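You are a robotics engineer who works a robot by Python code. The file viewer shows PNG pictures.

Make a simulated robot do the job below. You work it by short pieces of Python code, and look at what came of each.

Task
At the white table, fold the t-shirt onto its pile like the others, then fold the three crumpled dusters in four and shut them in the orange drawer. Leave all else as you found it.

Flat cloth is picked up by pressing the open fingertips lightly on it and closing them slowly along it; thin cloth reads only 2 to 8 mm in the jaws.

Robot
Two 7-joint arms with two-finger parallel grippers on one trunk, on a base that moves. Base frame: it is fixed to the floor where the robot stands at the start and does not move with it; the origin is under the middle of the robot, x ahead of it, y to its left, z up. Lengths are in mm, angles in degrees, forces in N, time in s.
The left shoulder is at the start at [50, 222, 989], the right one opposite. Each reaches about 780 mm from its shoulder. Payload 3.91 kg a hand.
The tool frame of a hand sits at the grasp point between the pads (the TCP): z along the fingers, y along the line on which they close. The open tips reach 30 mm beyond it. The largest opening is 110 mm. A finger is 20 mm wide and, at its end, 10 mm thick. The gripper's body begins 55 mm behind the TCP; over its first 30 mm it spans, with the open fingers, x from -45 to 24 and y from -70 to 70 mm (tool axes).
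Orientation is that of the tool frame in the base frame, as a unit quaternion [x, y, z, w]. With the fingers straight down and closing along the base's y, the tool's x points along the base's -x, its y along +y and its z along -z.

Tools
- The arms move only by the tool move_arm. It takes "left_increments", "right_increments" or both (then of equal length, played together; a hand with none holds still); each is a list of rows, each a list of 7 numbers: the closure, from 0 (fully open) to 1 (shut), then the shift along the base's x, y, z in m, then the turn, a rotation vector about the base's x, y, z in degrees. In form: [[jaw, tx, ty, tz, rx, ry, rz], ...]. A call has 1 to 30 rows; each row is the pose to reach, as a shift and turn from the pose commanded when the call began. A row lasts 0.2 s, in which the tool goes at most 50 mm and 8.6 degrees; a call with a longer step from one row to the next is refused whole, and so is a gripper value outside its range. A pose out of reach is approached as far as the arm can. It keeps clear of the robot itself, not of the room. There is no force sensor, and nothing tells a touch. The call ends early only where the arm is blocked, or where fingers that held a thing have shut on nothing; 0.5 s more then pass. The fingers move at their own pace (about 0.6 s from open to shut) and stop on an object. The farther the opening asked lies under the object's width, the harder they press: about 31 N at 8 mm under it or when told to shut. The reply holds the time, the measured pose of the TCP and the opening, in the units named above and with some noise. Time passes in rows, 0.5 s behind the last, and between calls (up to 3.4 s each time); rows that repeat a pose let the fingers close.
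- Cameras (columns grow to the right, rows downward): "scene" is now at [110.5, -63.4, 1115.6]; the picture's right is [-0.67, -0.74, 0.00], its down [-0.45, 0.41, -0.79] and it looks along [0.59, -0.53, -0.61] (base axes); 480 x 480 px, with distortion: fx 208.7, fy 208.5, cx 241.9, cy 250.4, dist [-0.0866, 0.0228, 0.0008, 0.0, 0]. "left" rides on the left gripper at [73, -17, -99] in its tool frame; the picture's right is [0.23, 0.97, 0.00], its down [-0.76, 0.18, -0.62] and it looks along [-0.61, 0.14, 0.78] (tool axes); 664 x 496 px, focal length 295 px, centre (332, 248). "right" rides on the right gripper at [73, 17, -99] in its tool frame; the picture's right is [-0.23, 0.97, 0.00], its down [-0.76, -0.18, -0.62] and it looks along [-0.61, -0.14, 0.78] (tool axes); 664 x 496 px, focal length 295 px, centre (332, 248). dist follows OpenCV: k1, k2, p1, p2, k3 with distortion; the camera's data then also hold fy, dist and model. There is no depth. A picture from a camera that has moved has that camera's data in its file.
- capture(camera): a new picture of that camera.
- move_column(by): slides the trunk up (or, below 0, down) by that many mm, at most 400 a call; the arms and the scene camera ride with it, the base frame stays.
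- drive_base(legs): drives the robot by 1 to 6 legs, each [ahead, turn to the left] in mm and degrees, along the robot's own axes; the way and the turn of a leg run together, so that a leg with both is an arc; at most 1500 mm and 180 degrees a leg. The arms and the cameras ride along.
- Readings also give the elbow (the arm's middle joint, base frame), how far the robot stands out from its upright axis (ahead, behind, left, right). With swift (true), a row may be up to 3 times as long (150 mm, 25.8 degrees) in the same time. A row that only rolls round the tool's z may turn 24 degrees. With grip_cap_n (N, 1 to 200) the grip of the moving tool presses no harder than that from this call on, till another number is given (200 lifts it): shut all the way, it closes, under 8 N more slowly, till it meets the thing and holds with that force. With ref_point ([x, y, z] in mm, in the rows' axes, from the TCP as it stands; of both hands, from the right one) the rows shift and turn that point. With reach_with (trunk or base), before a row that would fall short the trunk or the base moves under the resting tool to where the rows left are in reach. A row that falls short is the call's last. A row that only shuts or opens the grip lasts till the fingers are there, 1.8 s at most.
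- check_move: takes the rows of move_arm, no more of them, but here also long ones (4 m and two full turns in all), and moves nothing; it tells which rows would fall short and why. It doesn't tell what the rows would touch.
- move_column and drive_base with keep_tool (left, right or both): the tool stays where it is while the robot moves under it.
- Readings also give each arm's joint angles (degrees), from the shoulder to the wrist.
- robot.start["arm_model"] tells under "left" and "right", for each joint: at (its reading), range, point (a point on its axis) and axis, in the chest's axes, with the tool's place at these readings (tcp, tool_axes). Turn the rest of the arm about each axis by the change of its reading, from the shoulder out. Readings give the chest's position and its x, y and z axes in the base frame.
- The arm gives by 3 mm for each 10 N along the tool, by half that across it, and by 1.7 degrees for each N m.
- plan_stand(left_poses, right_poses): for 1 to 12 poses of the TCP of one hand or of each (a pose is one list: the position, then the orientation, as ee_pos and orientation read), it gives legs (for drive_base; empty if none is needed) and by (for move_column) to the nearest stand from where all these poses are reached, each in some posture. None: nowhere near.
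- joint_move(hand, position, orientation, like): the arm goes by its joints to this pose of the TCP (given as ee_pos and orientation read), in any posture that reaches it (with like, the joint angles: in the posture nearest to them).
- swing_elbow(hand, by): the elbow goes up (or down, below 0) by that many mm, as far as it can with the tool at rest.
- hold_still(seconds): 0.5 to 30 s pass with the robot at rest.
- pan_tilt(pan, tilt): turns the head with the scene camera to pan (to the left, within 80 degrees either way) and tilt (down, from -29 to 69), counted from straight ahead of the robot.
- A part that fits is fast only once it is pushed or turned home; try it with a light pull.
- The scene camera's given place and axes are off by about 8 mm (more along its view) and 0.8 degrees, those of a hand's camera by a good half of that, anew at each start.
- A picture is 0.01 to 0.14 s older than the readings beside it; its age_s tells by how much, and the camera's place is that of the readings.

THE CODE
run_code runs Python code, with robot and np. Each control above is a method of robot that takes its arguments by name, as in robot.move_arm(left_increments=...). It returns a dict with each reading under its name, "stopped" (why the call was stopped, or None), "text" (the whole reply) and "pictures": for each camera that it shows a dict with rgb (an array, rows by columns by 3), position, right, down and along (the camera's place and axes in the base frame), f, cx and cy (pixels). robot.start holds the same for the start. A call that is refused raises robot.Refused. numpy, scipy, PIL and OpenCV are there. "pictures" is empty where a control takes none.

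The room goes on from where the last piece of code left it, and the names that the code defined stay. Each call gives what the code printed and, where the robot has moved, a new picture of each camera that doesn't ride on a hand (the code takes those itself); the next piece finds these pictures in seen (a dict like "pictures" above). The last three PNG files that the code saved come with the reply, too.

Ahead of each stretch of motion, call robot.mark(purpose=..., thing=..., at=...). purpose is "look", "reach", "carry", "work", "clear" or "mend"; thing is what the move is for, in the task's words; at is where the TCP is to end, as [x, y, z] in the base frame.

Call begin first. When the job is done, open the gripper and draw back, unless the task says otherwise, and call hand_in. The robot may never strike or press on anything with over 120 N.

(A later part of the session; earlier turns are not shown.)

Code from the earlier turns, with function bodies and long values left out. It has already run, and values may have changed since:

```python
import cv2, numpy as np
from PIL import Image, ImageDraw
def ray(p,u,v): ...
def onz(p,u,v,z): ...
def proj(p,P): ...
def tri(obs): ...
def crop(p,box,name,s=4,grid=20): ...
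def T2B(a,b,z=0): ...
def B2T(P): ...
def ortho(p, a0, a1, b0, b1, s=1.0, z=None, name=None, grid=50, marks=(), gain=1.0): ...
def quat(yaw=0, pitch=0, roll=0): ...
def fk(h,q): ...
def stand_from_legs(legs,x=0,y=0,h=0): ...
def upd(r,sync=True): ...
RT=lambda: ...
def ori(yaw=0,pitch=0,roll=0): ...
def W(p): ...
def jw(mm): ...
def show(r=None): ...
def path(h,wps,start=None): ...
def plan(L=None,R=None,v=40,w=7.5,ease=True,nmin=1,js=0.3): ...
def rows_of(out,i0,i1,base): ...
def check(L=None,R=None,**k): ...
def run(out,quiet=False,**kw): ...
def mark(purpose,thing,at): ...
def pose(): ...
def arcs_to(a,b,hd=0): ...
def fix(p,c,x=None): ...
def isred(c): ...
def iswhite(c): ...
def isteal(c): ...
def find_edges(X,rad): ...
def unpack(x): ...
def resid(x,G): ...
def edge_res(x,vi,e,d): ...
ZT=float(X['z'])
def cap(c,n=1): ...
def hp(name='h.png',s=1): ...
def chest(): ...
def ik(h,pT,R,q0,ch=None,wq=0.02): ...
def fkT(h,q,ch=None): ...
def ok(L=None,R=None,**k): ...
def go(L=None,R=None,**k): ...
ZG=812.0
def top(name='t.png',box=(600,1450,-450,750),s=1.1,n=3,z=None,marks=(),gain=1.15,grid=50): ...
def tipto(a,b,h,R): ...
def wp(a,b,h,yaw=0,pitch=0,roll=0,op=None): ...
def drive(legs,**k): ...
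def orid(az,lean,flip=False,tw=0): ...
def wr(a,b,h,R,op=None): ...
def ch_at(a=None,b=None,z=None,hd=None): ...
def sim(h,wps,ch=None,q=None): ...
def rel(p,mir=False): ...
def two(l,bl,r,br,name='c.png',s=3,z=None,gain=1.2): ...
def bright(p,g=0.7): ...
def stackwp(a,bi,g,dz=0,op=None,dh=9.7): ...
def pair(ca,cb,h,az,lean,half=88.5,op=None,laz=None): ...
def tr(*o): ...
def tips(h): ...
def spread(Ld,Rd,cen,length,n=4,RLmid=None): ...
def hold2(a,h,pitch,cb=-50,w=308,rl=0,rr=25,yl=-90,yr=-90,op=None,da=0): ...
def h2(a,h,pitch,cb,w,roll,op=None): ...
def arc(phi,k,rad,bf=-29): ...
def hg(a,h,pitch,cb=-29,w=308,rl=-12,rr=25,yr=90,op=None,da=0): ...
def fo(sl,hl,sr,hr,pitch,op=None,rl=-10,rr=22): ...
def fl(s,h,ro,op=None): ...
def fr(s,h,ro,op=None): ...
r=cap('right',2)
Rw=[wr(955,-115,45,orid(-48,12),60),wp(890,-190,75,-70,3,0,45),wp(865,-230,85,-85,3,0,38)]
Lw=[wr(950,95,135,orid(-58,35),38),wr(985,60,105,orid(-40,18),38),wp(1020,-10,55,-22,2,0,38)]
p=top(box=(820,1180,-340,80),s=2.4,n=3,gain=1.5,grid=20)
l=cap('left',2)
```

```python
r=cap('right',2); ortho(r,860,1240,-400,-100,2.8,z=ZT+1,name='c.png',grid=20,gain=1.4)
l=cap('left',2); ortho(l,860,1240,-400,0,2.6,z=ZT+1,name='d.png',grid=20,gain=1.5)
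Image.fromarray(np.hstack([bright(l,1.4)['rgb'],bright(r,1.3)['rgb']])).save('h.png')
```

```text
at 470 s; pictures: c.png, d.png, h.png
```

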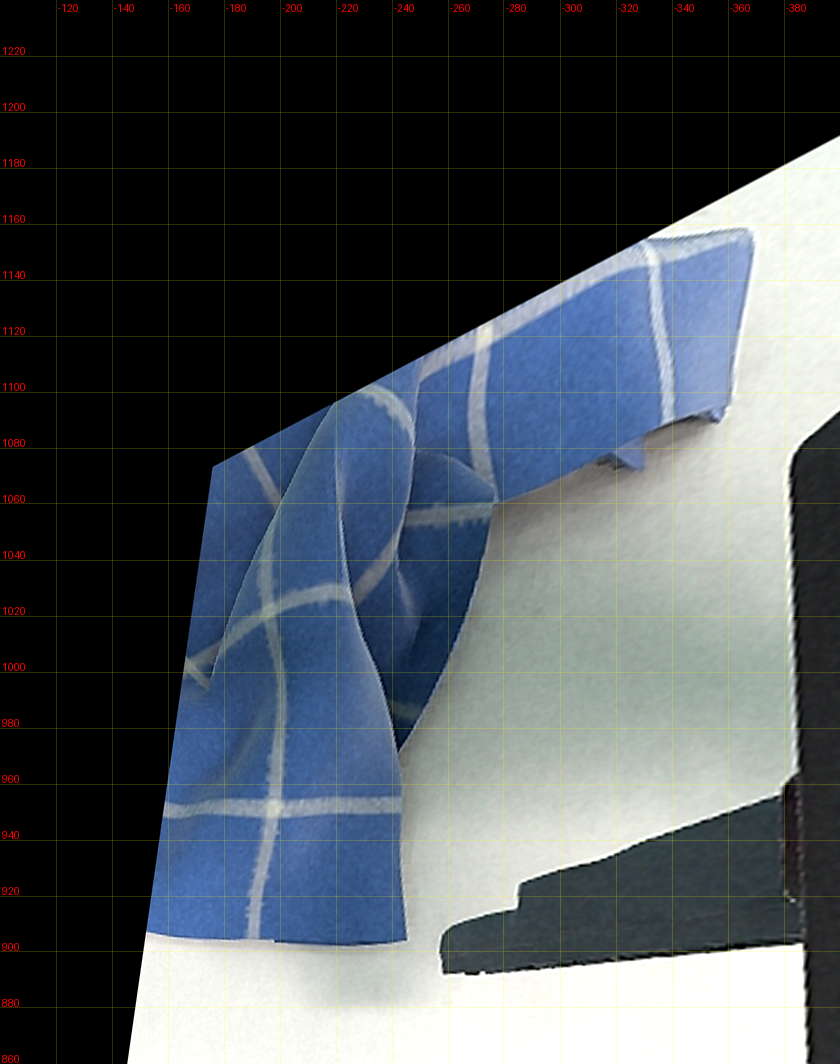

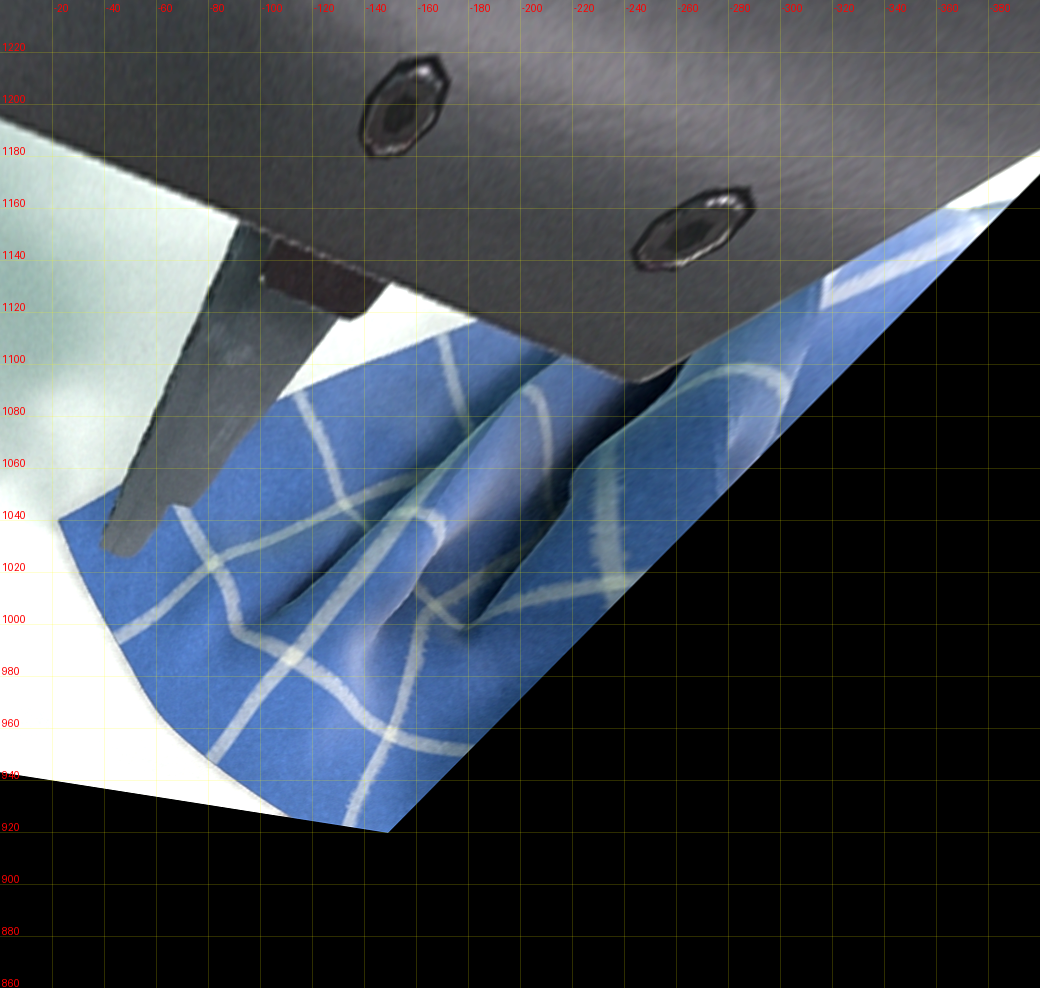

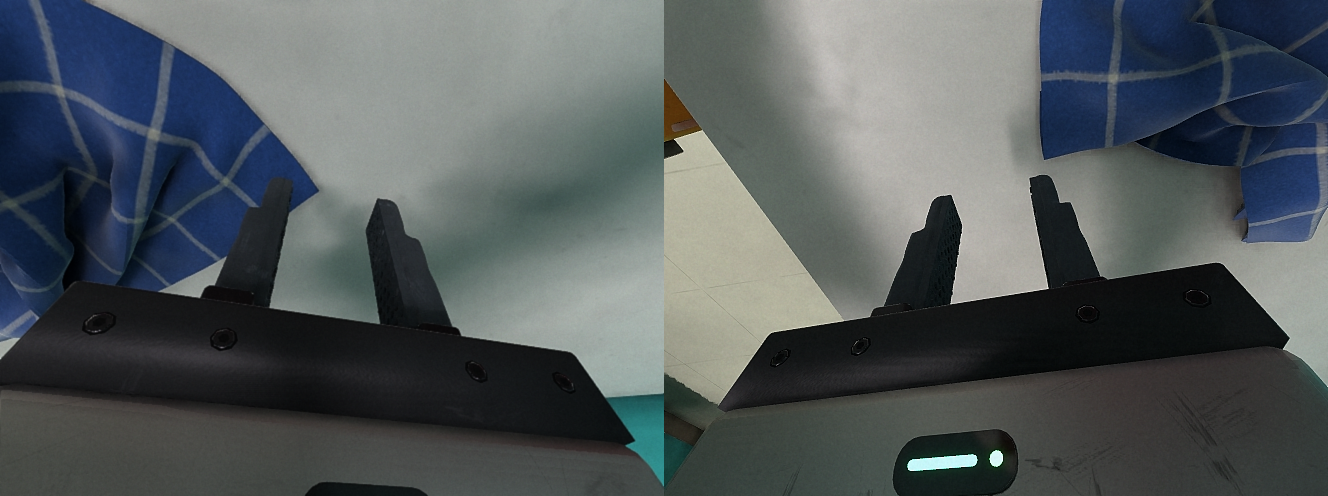

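```python
mark('reach','blue duster',[1035,-38,ZG-3])
go(L=[wp(1035,-38,12,-18,0,0,39),wp(1035,-38,-3.5,-18,0,0,39)],R=[wp(862,-250,90,-60,5,0,38),wp(862,-255,92,-48,6,0,38)],v=[25,8],quiet=True)
go(L=[wp(1035,-38,-3.5,-18,0,0,0)],js=0.06,ease=False)
l=cap('left',2); crop(bright(l,1.5),(170,60,490,320),'c.png',3)
Lw=[wr(1030,-25,250,orid(20,25,tw=-32)),wr(1025,-5,400,orid(35,42,tw=-41)),wr(1025,10,438,orid(39,43,tw=-42))]
Rw=[wr(875,-265,160,orid(-10,18),38),wr(900,-250,150,orid(35,38),38),wr(925,-200,140,orid(70,56),38)]
sim('left',Lw,ch=ch_at(z=1183)); sim('right',Rw,ch=ch_at(z=1183))
```

```text
left T [1034.8  -39.6  811.3] err [-0.2 -1.6  2.8] z [-0. -0. -1.] y [ 0.32  0.95 -0.  ] w 2.3 q [76, 3, -84, 52, 76, -85, 30] elb [ 831.  162. 1031.]
right T [ 858.4 -255.1  903.1] err [-0.5 -0.1 -0.7] z [ 0.1   0.   -0.99] y [0.74 0.67 0.08] w 37.8 q [80, 57, -81, 127, 80, -91, 117] elb [ 718. -518. 1075.]
chest [ 491.6  -56.6 1103.6] hd 0.2 t 474.5 stopped None
left [1018.  -29. 1059.] [ 91  12 -82  84  65 -98  56] err 0.0 elb [ 836.  208. 1190.] wr [ 943.  -57. 1231.]
left [1009.  -17. 1204.] [ 108    6  -82   80   63 -114   57] err 0.0 elb [ 824.  179. 1277.] wr [ 904.  -89. 1345.]
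left [1009.   -3. 1242.] [ 114    6  -84   76   68 -115   55] err 0.0 elb [ 812.  178. 1307.] wr [ 908.  -84. 1381.]
right [ 866. -263.  971.] [ 81  59 -87 133  65 -88  84] err 0.0 elb [ 709. -524. 1157.] wr [ 808. -253. 1151.]
right [ 885. -261.  956.] [ 76  76 -93 135  54 -47  35] err 0.0 elb [ 630. -563. 1160.] wr [ 789. -328. 1105.]
right [ 916. -223.  939.] [ 49  69 -69 112 113 -34 -53] err 0.1 elb [ 643. -549. 1105.] wr [ 863. -371. 1045.]
at 475 s; pictures: scene, c.png
```

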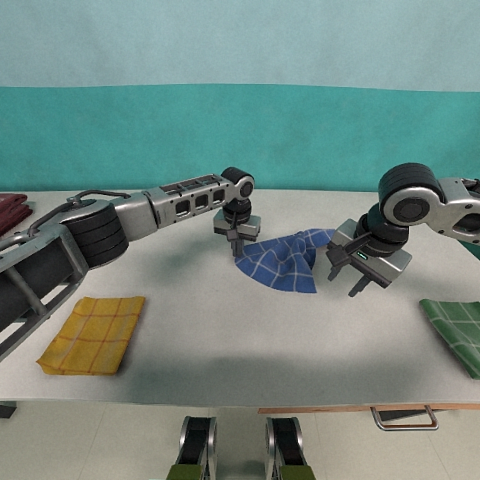

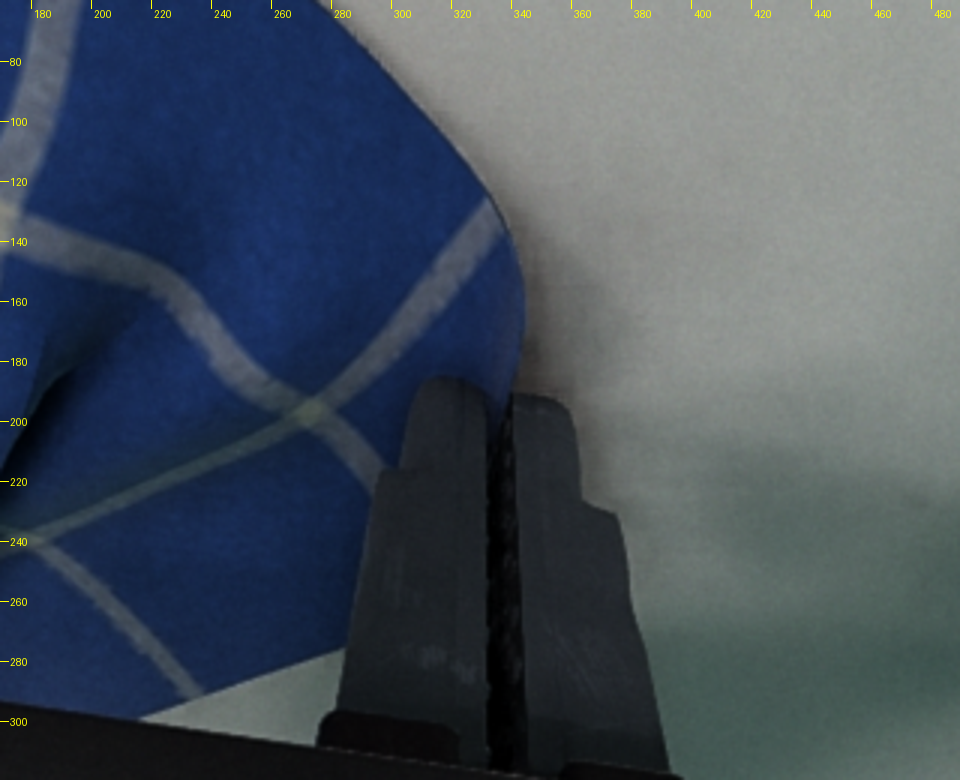

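```python
mark('carry','blue duster',[1015,5,1242])
upd(robot.move_column(by=80))
Lw=[wr(1035,-25,250,orid(20,27,tw=-32)),wr(1035,0,395,orid(33,44,tw=-41)),wr(1035,20,436,orid(37,46,tw=-42))]
Rw=[wr(875,-265,160,orid(-10,18),38),wr(900,-255,150,orid(35,36),38),wr(925,-215,140,orid(68,52),38)]
go(Lw,Rw,v=30,w=8)
upd(robot.pan_tilt(pan=0,tilt=34))
```

```text
left T [1018.     7.4 1240. ] err [0.2 0.3 1.2] z [ 0.58  0.43 -0.69] y [-0.07  0.87  0.48] w 2.3 q [124, 8, -100, 79, 79, -103, 57] elb [ 789.  187. 1348.]
right T [ 915.9 -237.   941.2] err [-0.2 -0.1  0.7] z [ 0.29  0.73 -0.61] y [-0.93  0.37  0.  ] w 37.8 q [68, 72, -90, 114, 114, -30, -50] elb [ 649. -554. 1141.]
chest [ 492.1  -56.6 1183. ] hd 0.2 t 480.5 stopped None
at 482 s; pictures: scene
```

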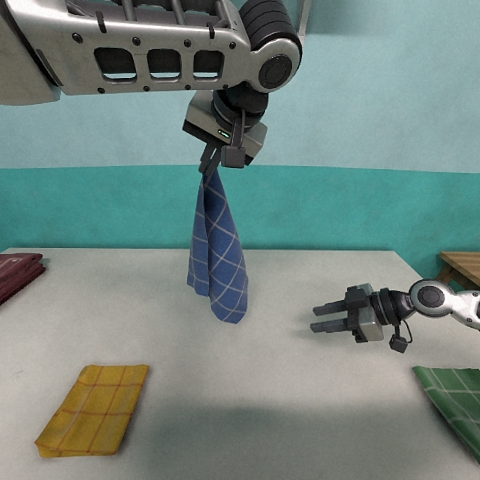

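```python
p=cap('scene'); crop(bright(p,1.7),(150,140,300,360),'s.png',4.5)
r=cap('right'); crop(bright(r,1.6),(200,0,600,340),'c.png',2.8)
l=cap('left'); Image.fromarray(bright(l,1.6)['rgb']).save('d.png')
```

```text
at 484 s; pictures: s.png, c.png, d.png
```

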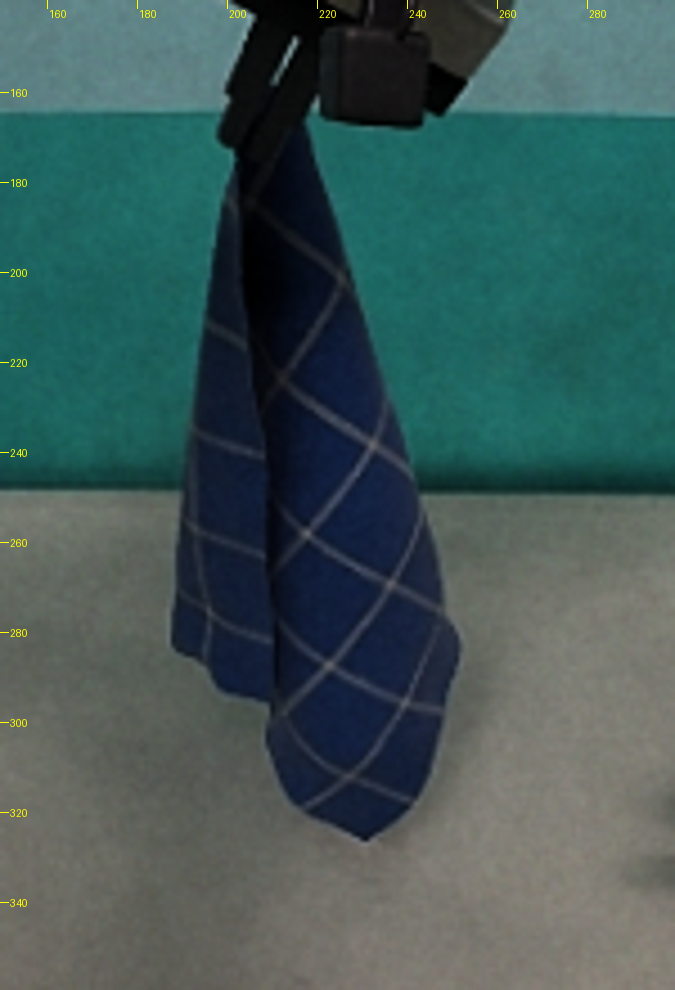

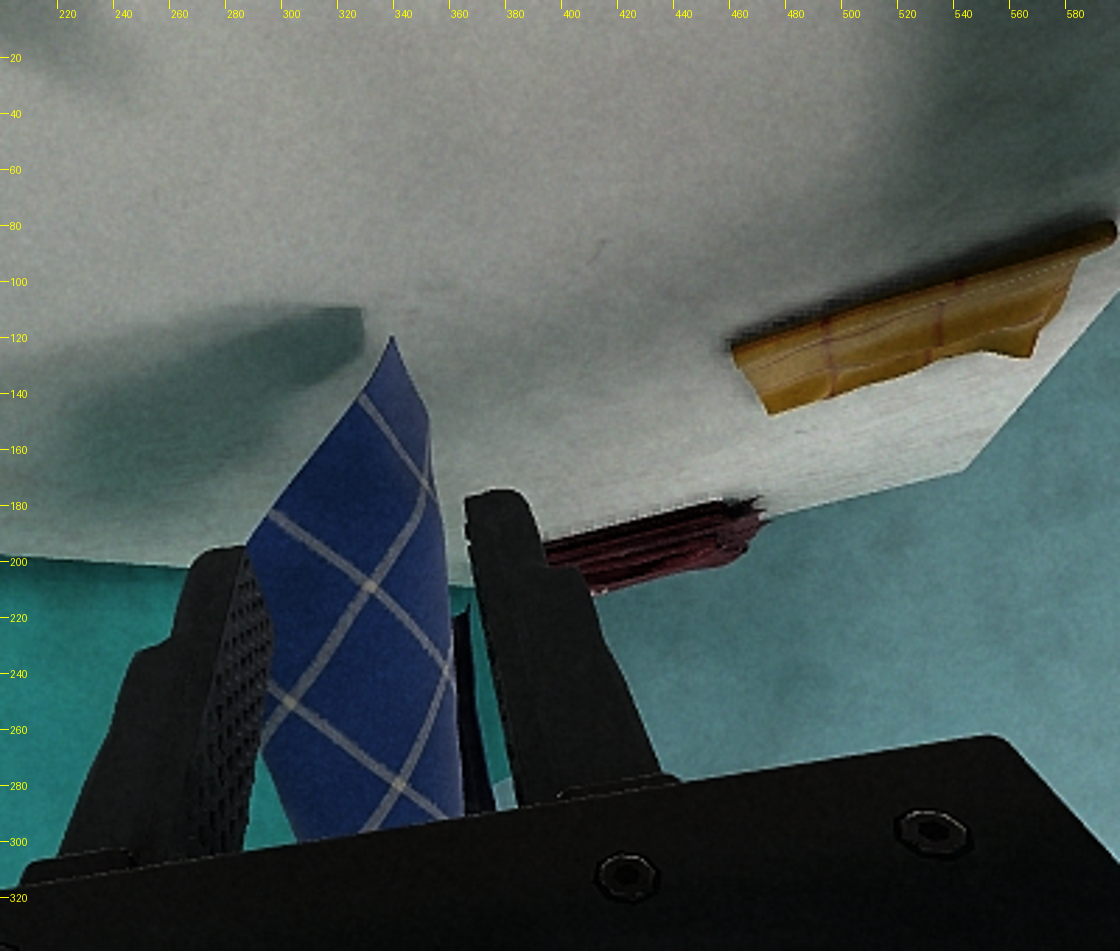

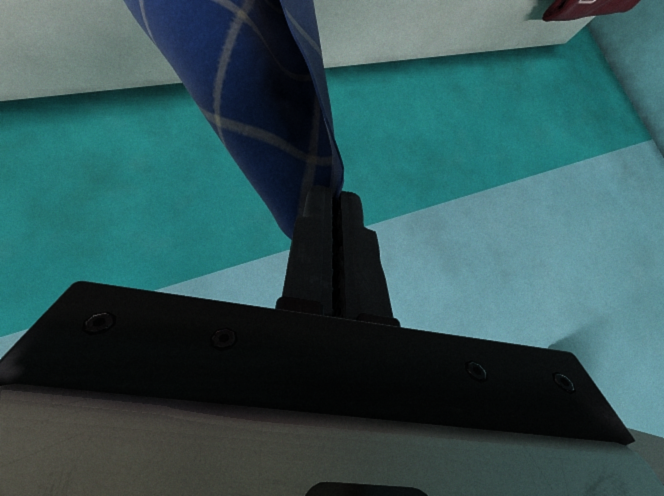

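```python
tr((p,210,296),(r,367,216)); tr((p,230,326),(r,339,119)); tr((p,216,319),(r,353,150)); tr((p,212,297),(r,359,238)); tr((p,222,287),(r,332,209));tr((p,209,281),(r,371,255))
p=cap('scene'); r=cap('right'); crop(bright(p,1.9),(175,230,265,340),'s.png',8); crop(bright(r,1.9),(300,100,420,310),'c.png',4.5)
```

```text
[1007.   29.  128.] [[-0.1, 0.3], [-0.4, 0.5]]
[1001.  -21.   11.] [[-0.1, 0.5], [-0.7, 1.0]]
[1005.   19.   38.] [[0.0, 0.0], [-0.0, 0.0]]
[1006.   17.  146.] [[2.0, -5.4], [7.2, -8.1]]
[1049.    3.  114.] [[-0.6, 2.1], [-2.6, 3.6]]
[1010.   27.  180.] [[0.1, -0.3], [0.4, -0.4]]
at 484 s; pictures: s.png, c.png
```

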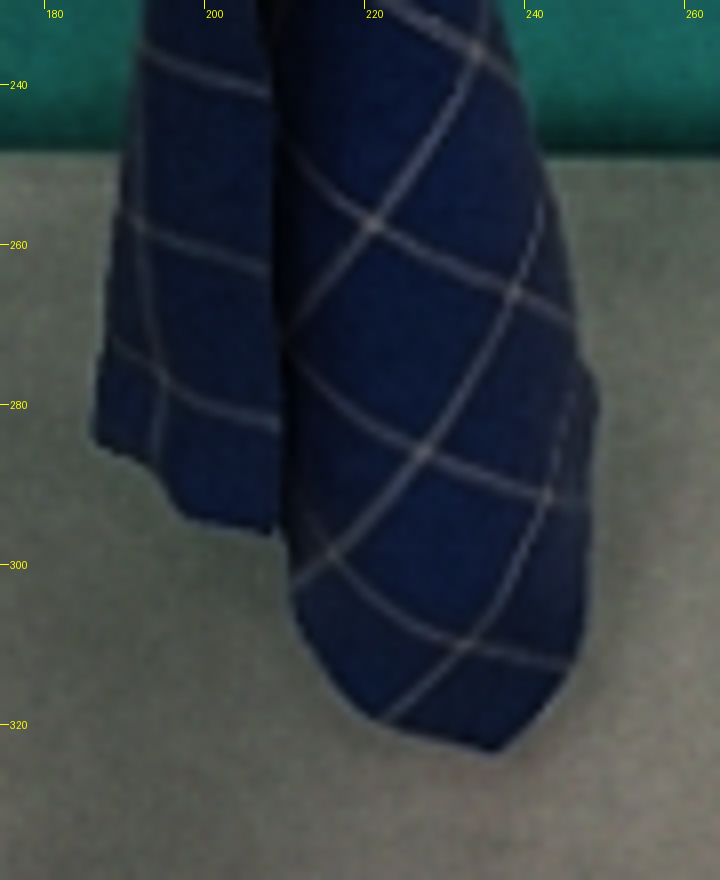

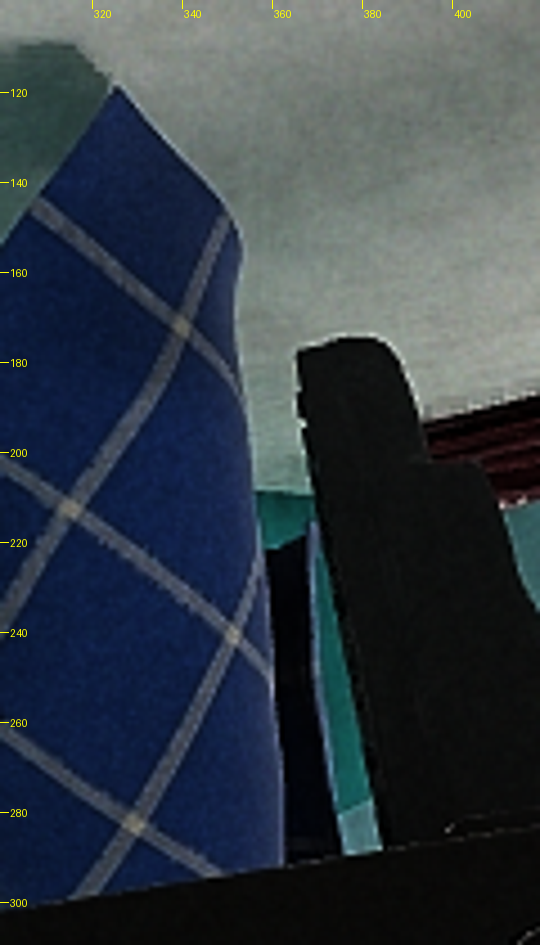

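```python
mark('reach','blue duster',[997,30,ZG+118])
Rw=[wr(940,-110,150,orid(58,58),34),wr(968,-12,158,orid(52,66),34)]
sim('right',Rw+[wr(1013,52,136,orid(52,68))]); go(R=Rw,v=32)
p=cap('scene'); r=cap('right'); crop(bright(p,1.9),(175,240,285,350),'s.png',8); crop(bright(r,1.9),(200,60,460,320),'c.png',3.5)
```

```text
right [ 927. -132.  948.] [ 48  55 -69 120  58 -31   6] err 0.0 elb [ 686. -512. 1064.] wr [ 841. -268. 1049.]
right [951. -34. 952.] [ 38  32 -60 113  30 -38  21] err 0.0 elb [ 711. -422.  983.] wr [ 844. -170. 1030.]
right [996.  30. 929.] [ 41  18 -63  95  27 -32  19] err 0.0 elb [ 740. -355.  972.] wr [ 887. -109. 1000.]
left T [1018.     7.3 1239.9] err [ 0.  -0.1  0.1] z [ 0.58  0.43 -0.7 ] y [-0.07  0.88  0.48] w 2.3 q [124, 8, -100, 79, 79, -103, 57] elb [ 789.  188. 1349.]
right T [951.4 -32.9 952.4] err [0.3 0.7 0.2] z [ 0.56  0.72 -0.41] y [-0.79  0.61  0.01] w 35.1 q [50, 36, -74, 113, 23, -33, 38] elb [ 738. -438. 1025.]
chest [ 492.1  -56.6 1184.2] hd 0.2 t 486.2 stopped None
at 486 s; pictures: scene, s.png, c.png
```

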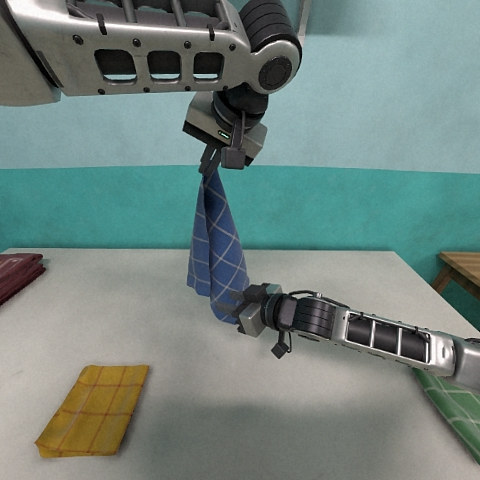

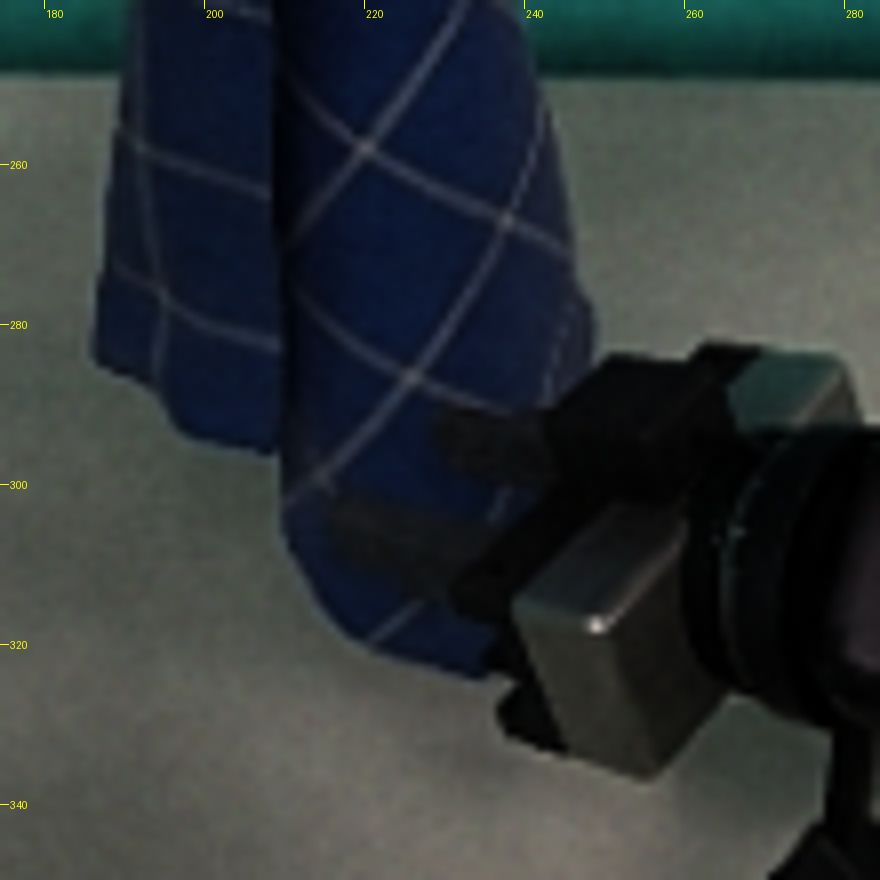

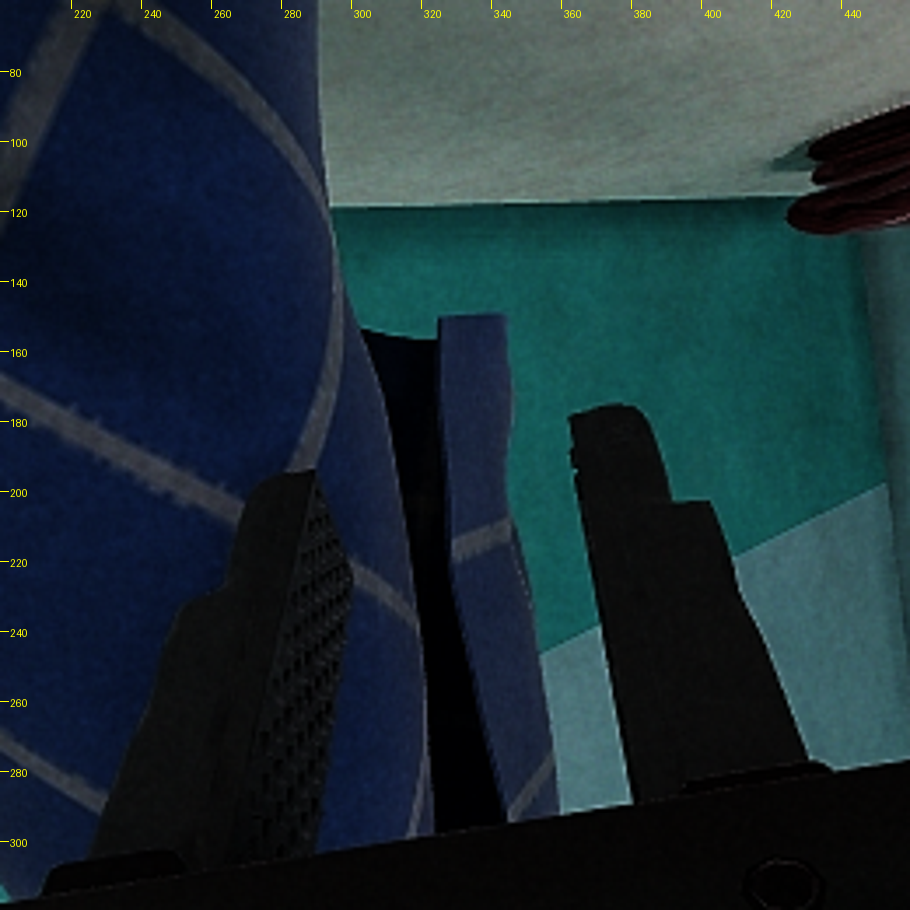

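```python
tr((p,209,296),(r,325,150)); tr((p,209,283),(r,329,216)); tr((p,198,294),(r,344,150))
X=B2T(tri([(p,209,296),(r,325,150)])[0])-[0,0,ZT]
az=np.radians(54); u=np.array([np.cos(az),np.sin(az)]); v=np.array([-np.sin(az),np.cos(az)])
c=X[:2]+v*10; print(c, c+u*26)
```

```text
[1008.   33.  128.] [[-0.4, 0.6], [-1.9, 1.9]]
[1012.   29.  172.] [[-0.1, 0.1], [-0.3, 0.3]]
[1015.   62.  128.] [[-0.2, 0.2], [-0.7, 0.7]]
[999.98  38.47] [1015.26   59.51]
at 486 s; pictures: none, as the robot has not moved
```

```python
go(R=[wr(985,18,153,orid(54,67)),wr(1014,57,138,orid(56,68))],v=20,quiet=True)
r0=cap('right')
go(R=[wr(1014,57,138,orid(56,68),0)],js=0.15,ease=False)
p=cap('scene'); r=cap('right'); crop(bright(p,1.9),(165,240,275,350),'s.png',8)
im=np.hstack([bright(r0,2)['rgb'][80:320,200:460],bright(r,2)['rgb'][80:320,200:460]]); Image.fromarray(im).resize((1404,648),Image.BICUBIC).save('c.png')
```

```text
left T [1018.     7.3 1239.9] err [ 0.  -0.1  0.1] z [ 0.58  0.43 -0.7 ] y [-0.07  0.88  0.48] w 2.3 q [124, 8, -100, 79, 79, -103, 57] elb [ 789.  188. 1349.]
right T [998.5  34.2 931.1] err [ 0.   0.2 -0.1] z [ 0.52  0.77 -0.38] y [-0.83  0.56  0.  ] w 2.0 q [55, 22, -79, 92, 28, -23, 32] elb [ 776. -371. 1024.]
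chest [ 492.1  -56.6 1184.2] hd 0.2 t 489.9 stopped None
at 490 s; pictures: scene, s.png, c.png
```

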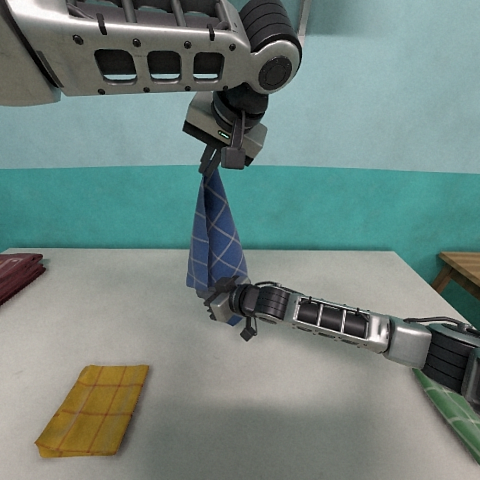

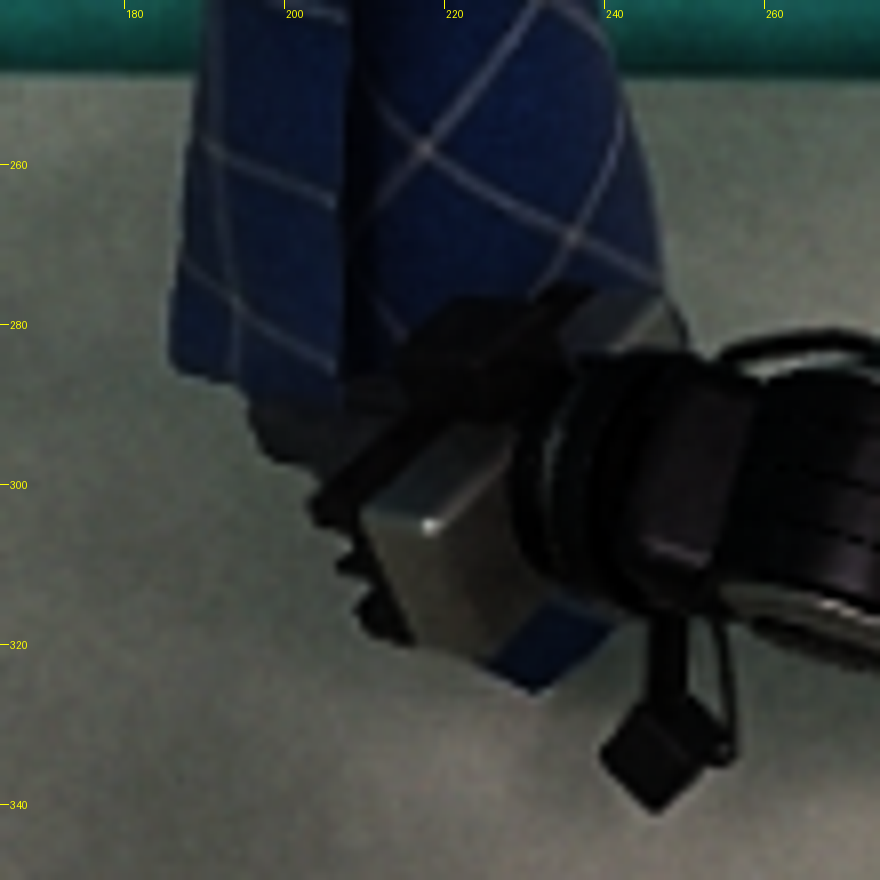

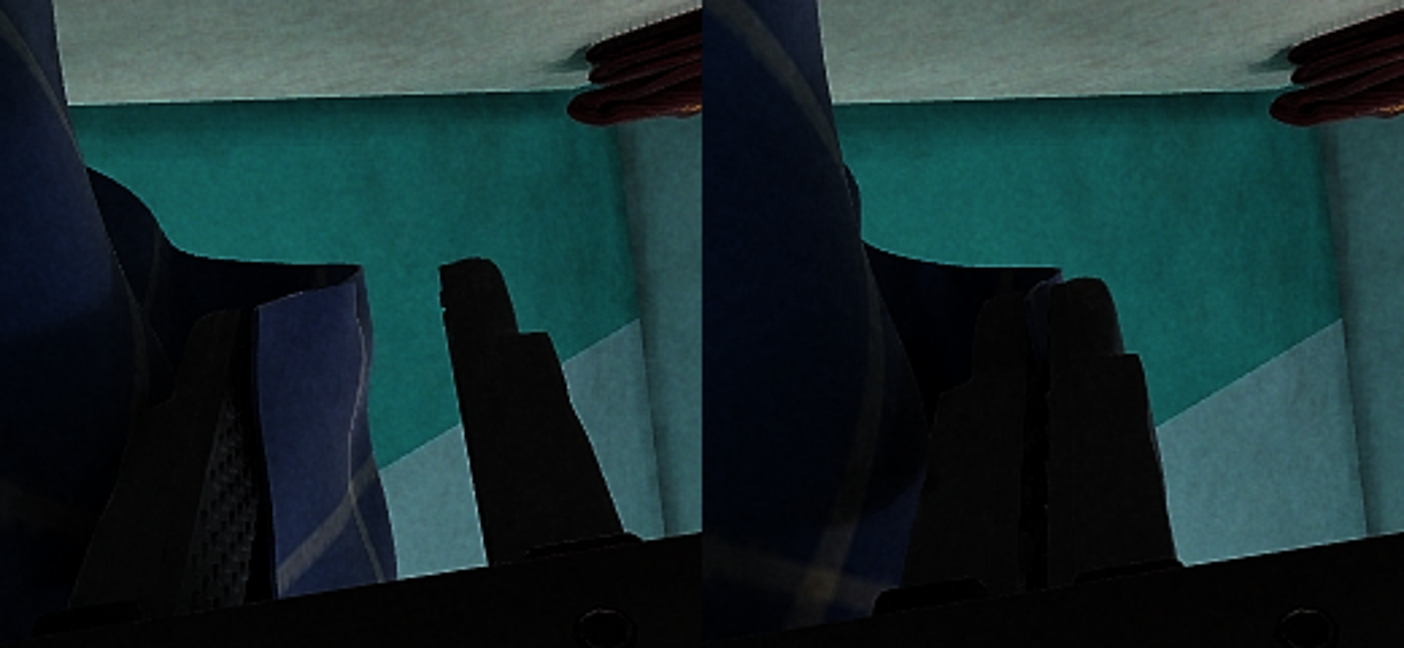

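```python
L_,R_=spread(ori(90,42,-25),ori(90,45,0),(1050,-19,385),296)
sim('left',L_); sim('right',R_)
mark('work','blue duster',[1050,-19,ZG+385])
go(L_,R_,v=36)
p=cap('scene'); crop(bright(p,1.6),(130,130,350,360),'s.png',4.5)
l,r=hp()
```

```text
left [1026.   60. 1257.] [123  20 -93  79  85 -99  71] err 0.0 elb [ 782.  250. 1339.] wr [ 931.   15. 1416.]
left [1031.  104. 1251.] [119  33 -88  83  91 -92  87] err 0.0 elb [ 768.  311. 1312.] wr [ 940.  105. 1418.]
left [1032.  134. 1226.] [113  46 -84  90  94 -79 105] err 0.0 elb [ 744.  367. 1272.] wr [ 935.  180. 1382.]
left [1032.  142. 1187.] [104  57 -83 102  92 -60 128] err 0.0 elb [ 712.  406. 1229.] wr [ 917.  222. 1315.]
right [1005.  -38.  972.] [ 69  33 -85 104  41 -38  21] err 0.0 elb [ 788. -422. 1093.] wr [ 900. -157. 1077.]
right [1012.  -98. 1032.] [ 83  38 -86 110  53 -54   8] err 0.0 elb [ 787. -447. 1156.] wr [ 899. -181. 1160.]
right [1020. -142. 1106.] [ 96  39 -86 109  62 -70  -6] err 0.0 elb [ 786. -449. 1213.] wr [ 897. -184. 1244.]
right [1029. -167. 1188.] [109  34 -87 104  66 -84 -20] err 0.0 elb [ 786. -429. 1269.] wr [ 894. -167. 1323.]
left T [1032.5  141.2 1187.4] err [ 0.7 -0.5  0.2] z [ 0.6  -0.43 -0.68] y [-0.75  0.   -0.67] w 2.3 q [101, 57, -79, 101, 91, -62, 127] elb [ 716.  405. 1222.]
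right T [1028.8 -166.5 1188.5] err [-0.   0.5  0.3] z [ 0.71  0.   -0.71] y [-0.71  0.   -0.71] w 2.0 q [114, 34, -93, 104, 69, -80, -18] elb [ 778. -430. 1288.]
chest [ 492.2  -56.6 1184.5] hd 0.2 t 494.6 stopped None
at 496 s; pictures: scene, s.png, h.png
```

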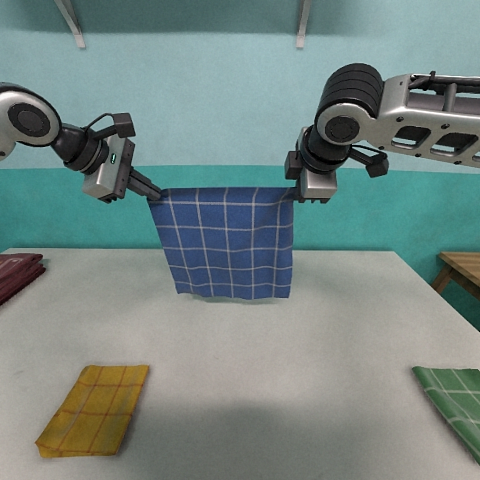

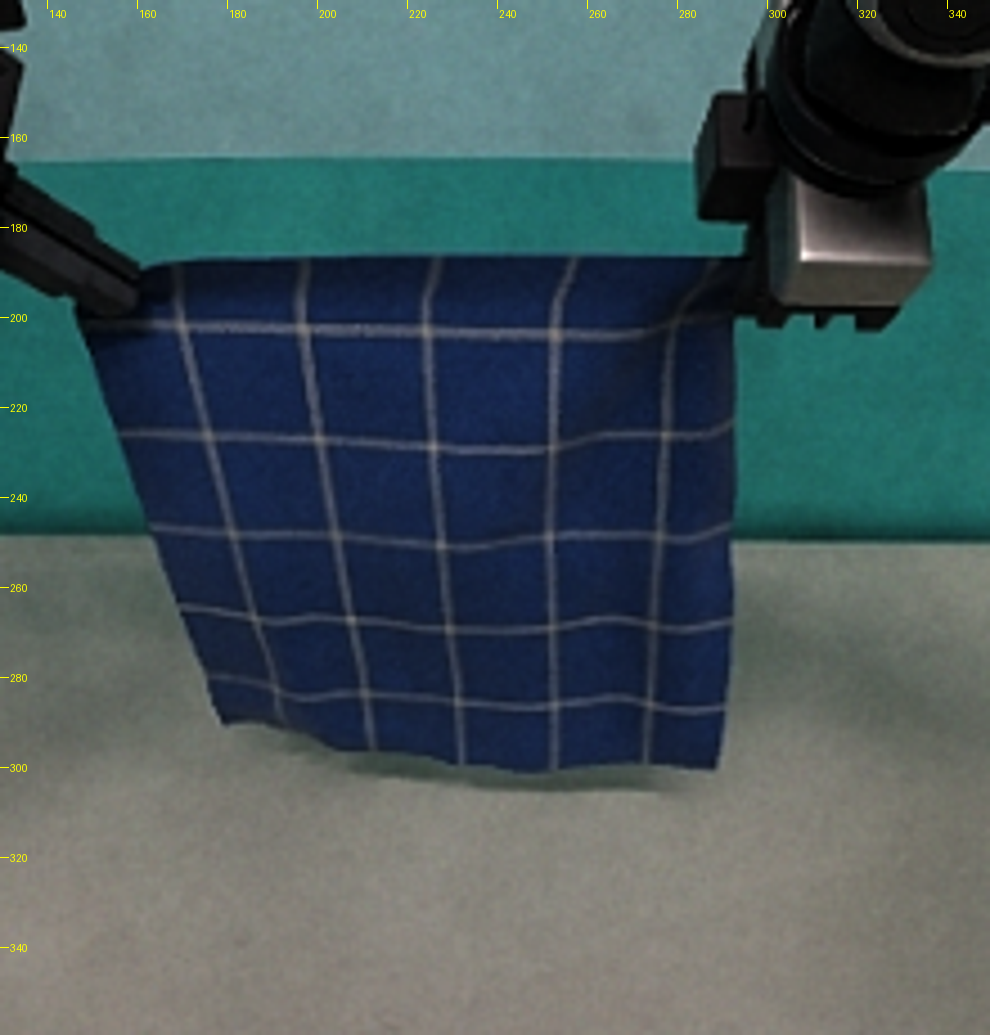

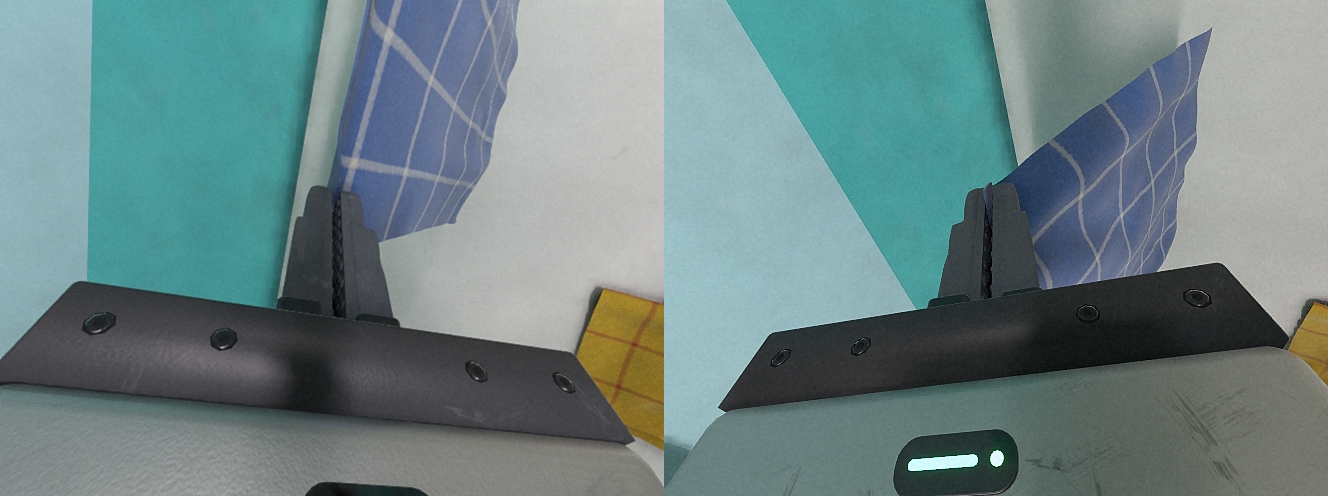

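```python
def hb(a,h,pitch,cb=-25,w=296,rl=-25,rr=14,op=None): return hold2(a,h,pitch,cb=cb,w=w,rl=rl,rr=rr,yl=90,yr=90,op=op)
W_=[hb(1075,345,48,rr=4),hb(1035,295,45,rr=8),hb(905,220,27),hb(818,172,8),hb(795,135,-3)]
mark('work','blue duster',[795,-25,ZG+135])
go(L=[x[0] for x in W_],R=[x[1] for x in W_],v=30)
upd(robot.pan_tilt(pan=0,tilt=45))
p=top(box=(760,1100,-260,200),s=2.4,n=3,gain=1.5,grid=20)
l,r=hp()
```

```text
left T [796.4 134.3 944.1] err [-0.  -1.3 -0.1] z [-0.05 -0.43 -0.9 ] y [-1.   -0.    0.05] w 2.3 q [82, 74, -97, 132, 96, -61, 143] elb [ 639.  447. 1167.]
right T [ 796.3 -179.2  945.9] err [-0.2  1.  -0.2] z [-0.05  0.24 -0.97] y [-1.    0.    0.05] w 2.0 q [91, 52, -104, 132, 87, -66, -10] elb [ 741. -501. 1184.]
chest [ 492.1  -56.6 1183.8] hd 0.2 t 499.3 stopped None
at 501 s; pictures: scene, t.png, h.png
```

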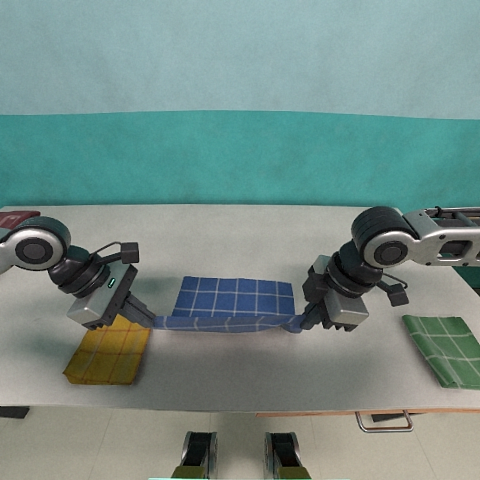

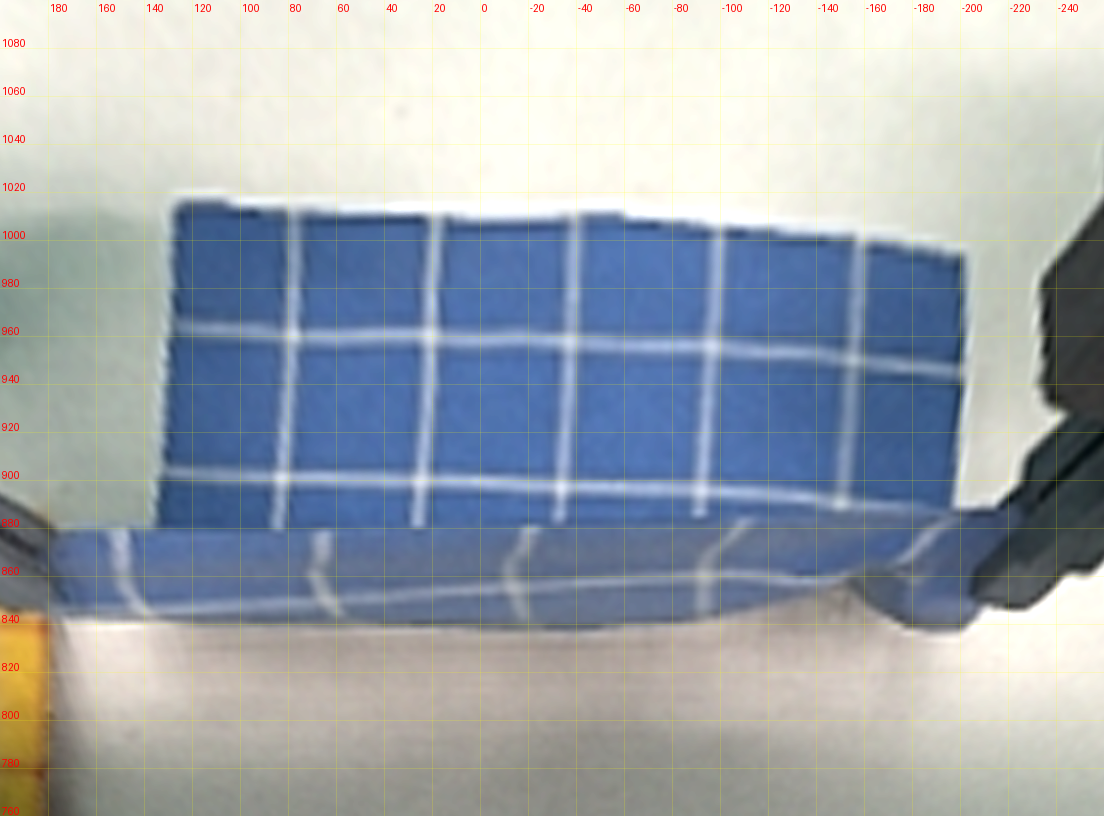

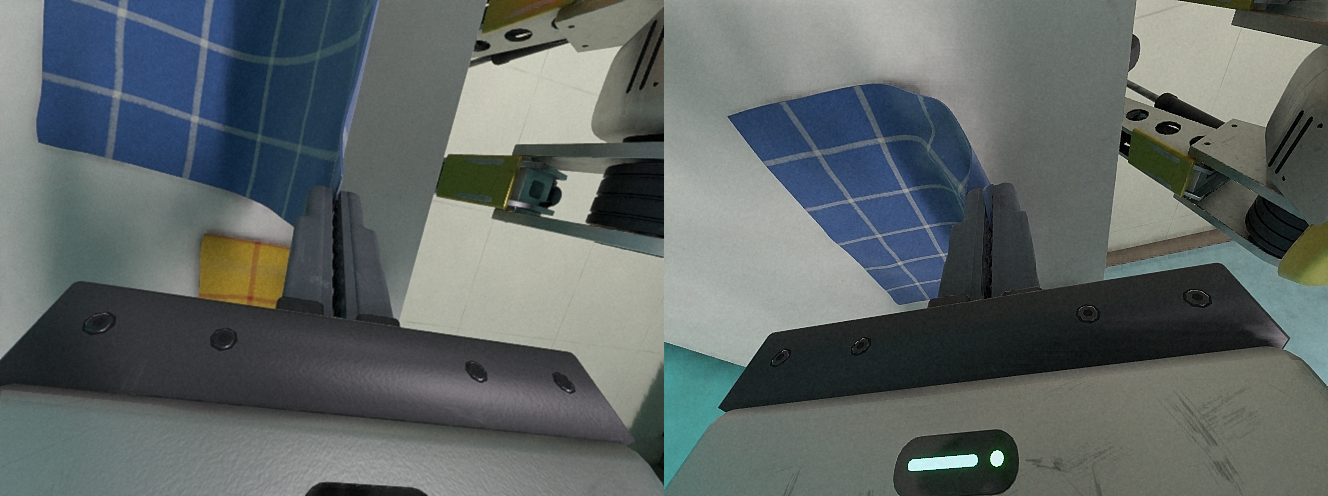

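```python
l=cap('left',2); r=cap('right',2)
print(B2T(onz(l,38,142,ZT)).round(),B2T(onz(r,728-664,116,ZT)).round())
n_=np.array([0.998,-0.059]); FL=np.array([846.5,114.]); FR=np.array([829,-180.5])
def fo(sl,hl,sr,hr,pitch,op=None,rl=-22,rr=10):
    a=FL+n_*sl; b=FR+n_*sr
    return wr(a[0],a[1],hl,ori(86.6,pitch,rl),op),wr(b[0],b[1],hr,ori(86.6,pitch,rr),op)
W_=[fo(-18,126,-16,126,-6),fo(15,117,15,117,-9),fo(60,80,60,80,-12),fo(104,42,104,42,-14),fo(124,26,124,26,-15)]
mark('work','blue duster',[980,-42,ZG+10])
go(L=[x[0] for x in W_],R=[x[1] for x in W_],v=26)
l=cap('left',2); r=cap('right',2)
two(l,(810,1050,20,180),r,(800,1040,-260,-100),s=3.6,z=ZT+3,gain=1.5)
```

```text
[1013.  128.  782.] [ 989. -203.  782.]
left T [978.2 118.3 834.9] err [0.7 0.3 0. ] z [-0.24 -0.37 -0.9 ] y [-0.97  0.05  0.24] w 2.3 q [73, 34, -95, 65, 110, -73, 114] elb [ 785.  318. 1105.]
right T [ 960.2 -192.6  835.8] err [-0.2  0.4 -0.7] z [-0.26  0.18 -0.95] y [-0.96  0.06  0.27] w 2.0 q [78, 29, -103, 72, 104, -73, -46] elb [ 807. -403. 1122.]
chest [ 492.2  -56.7 1183. ] hd 0.2 t 502.9 stopped None
at 503 s; pictures: scene, a.png, b.png, c.png
```

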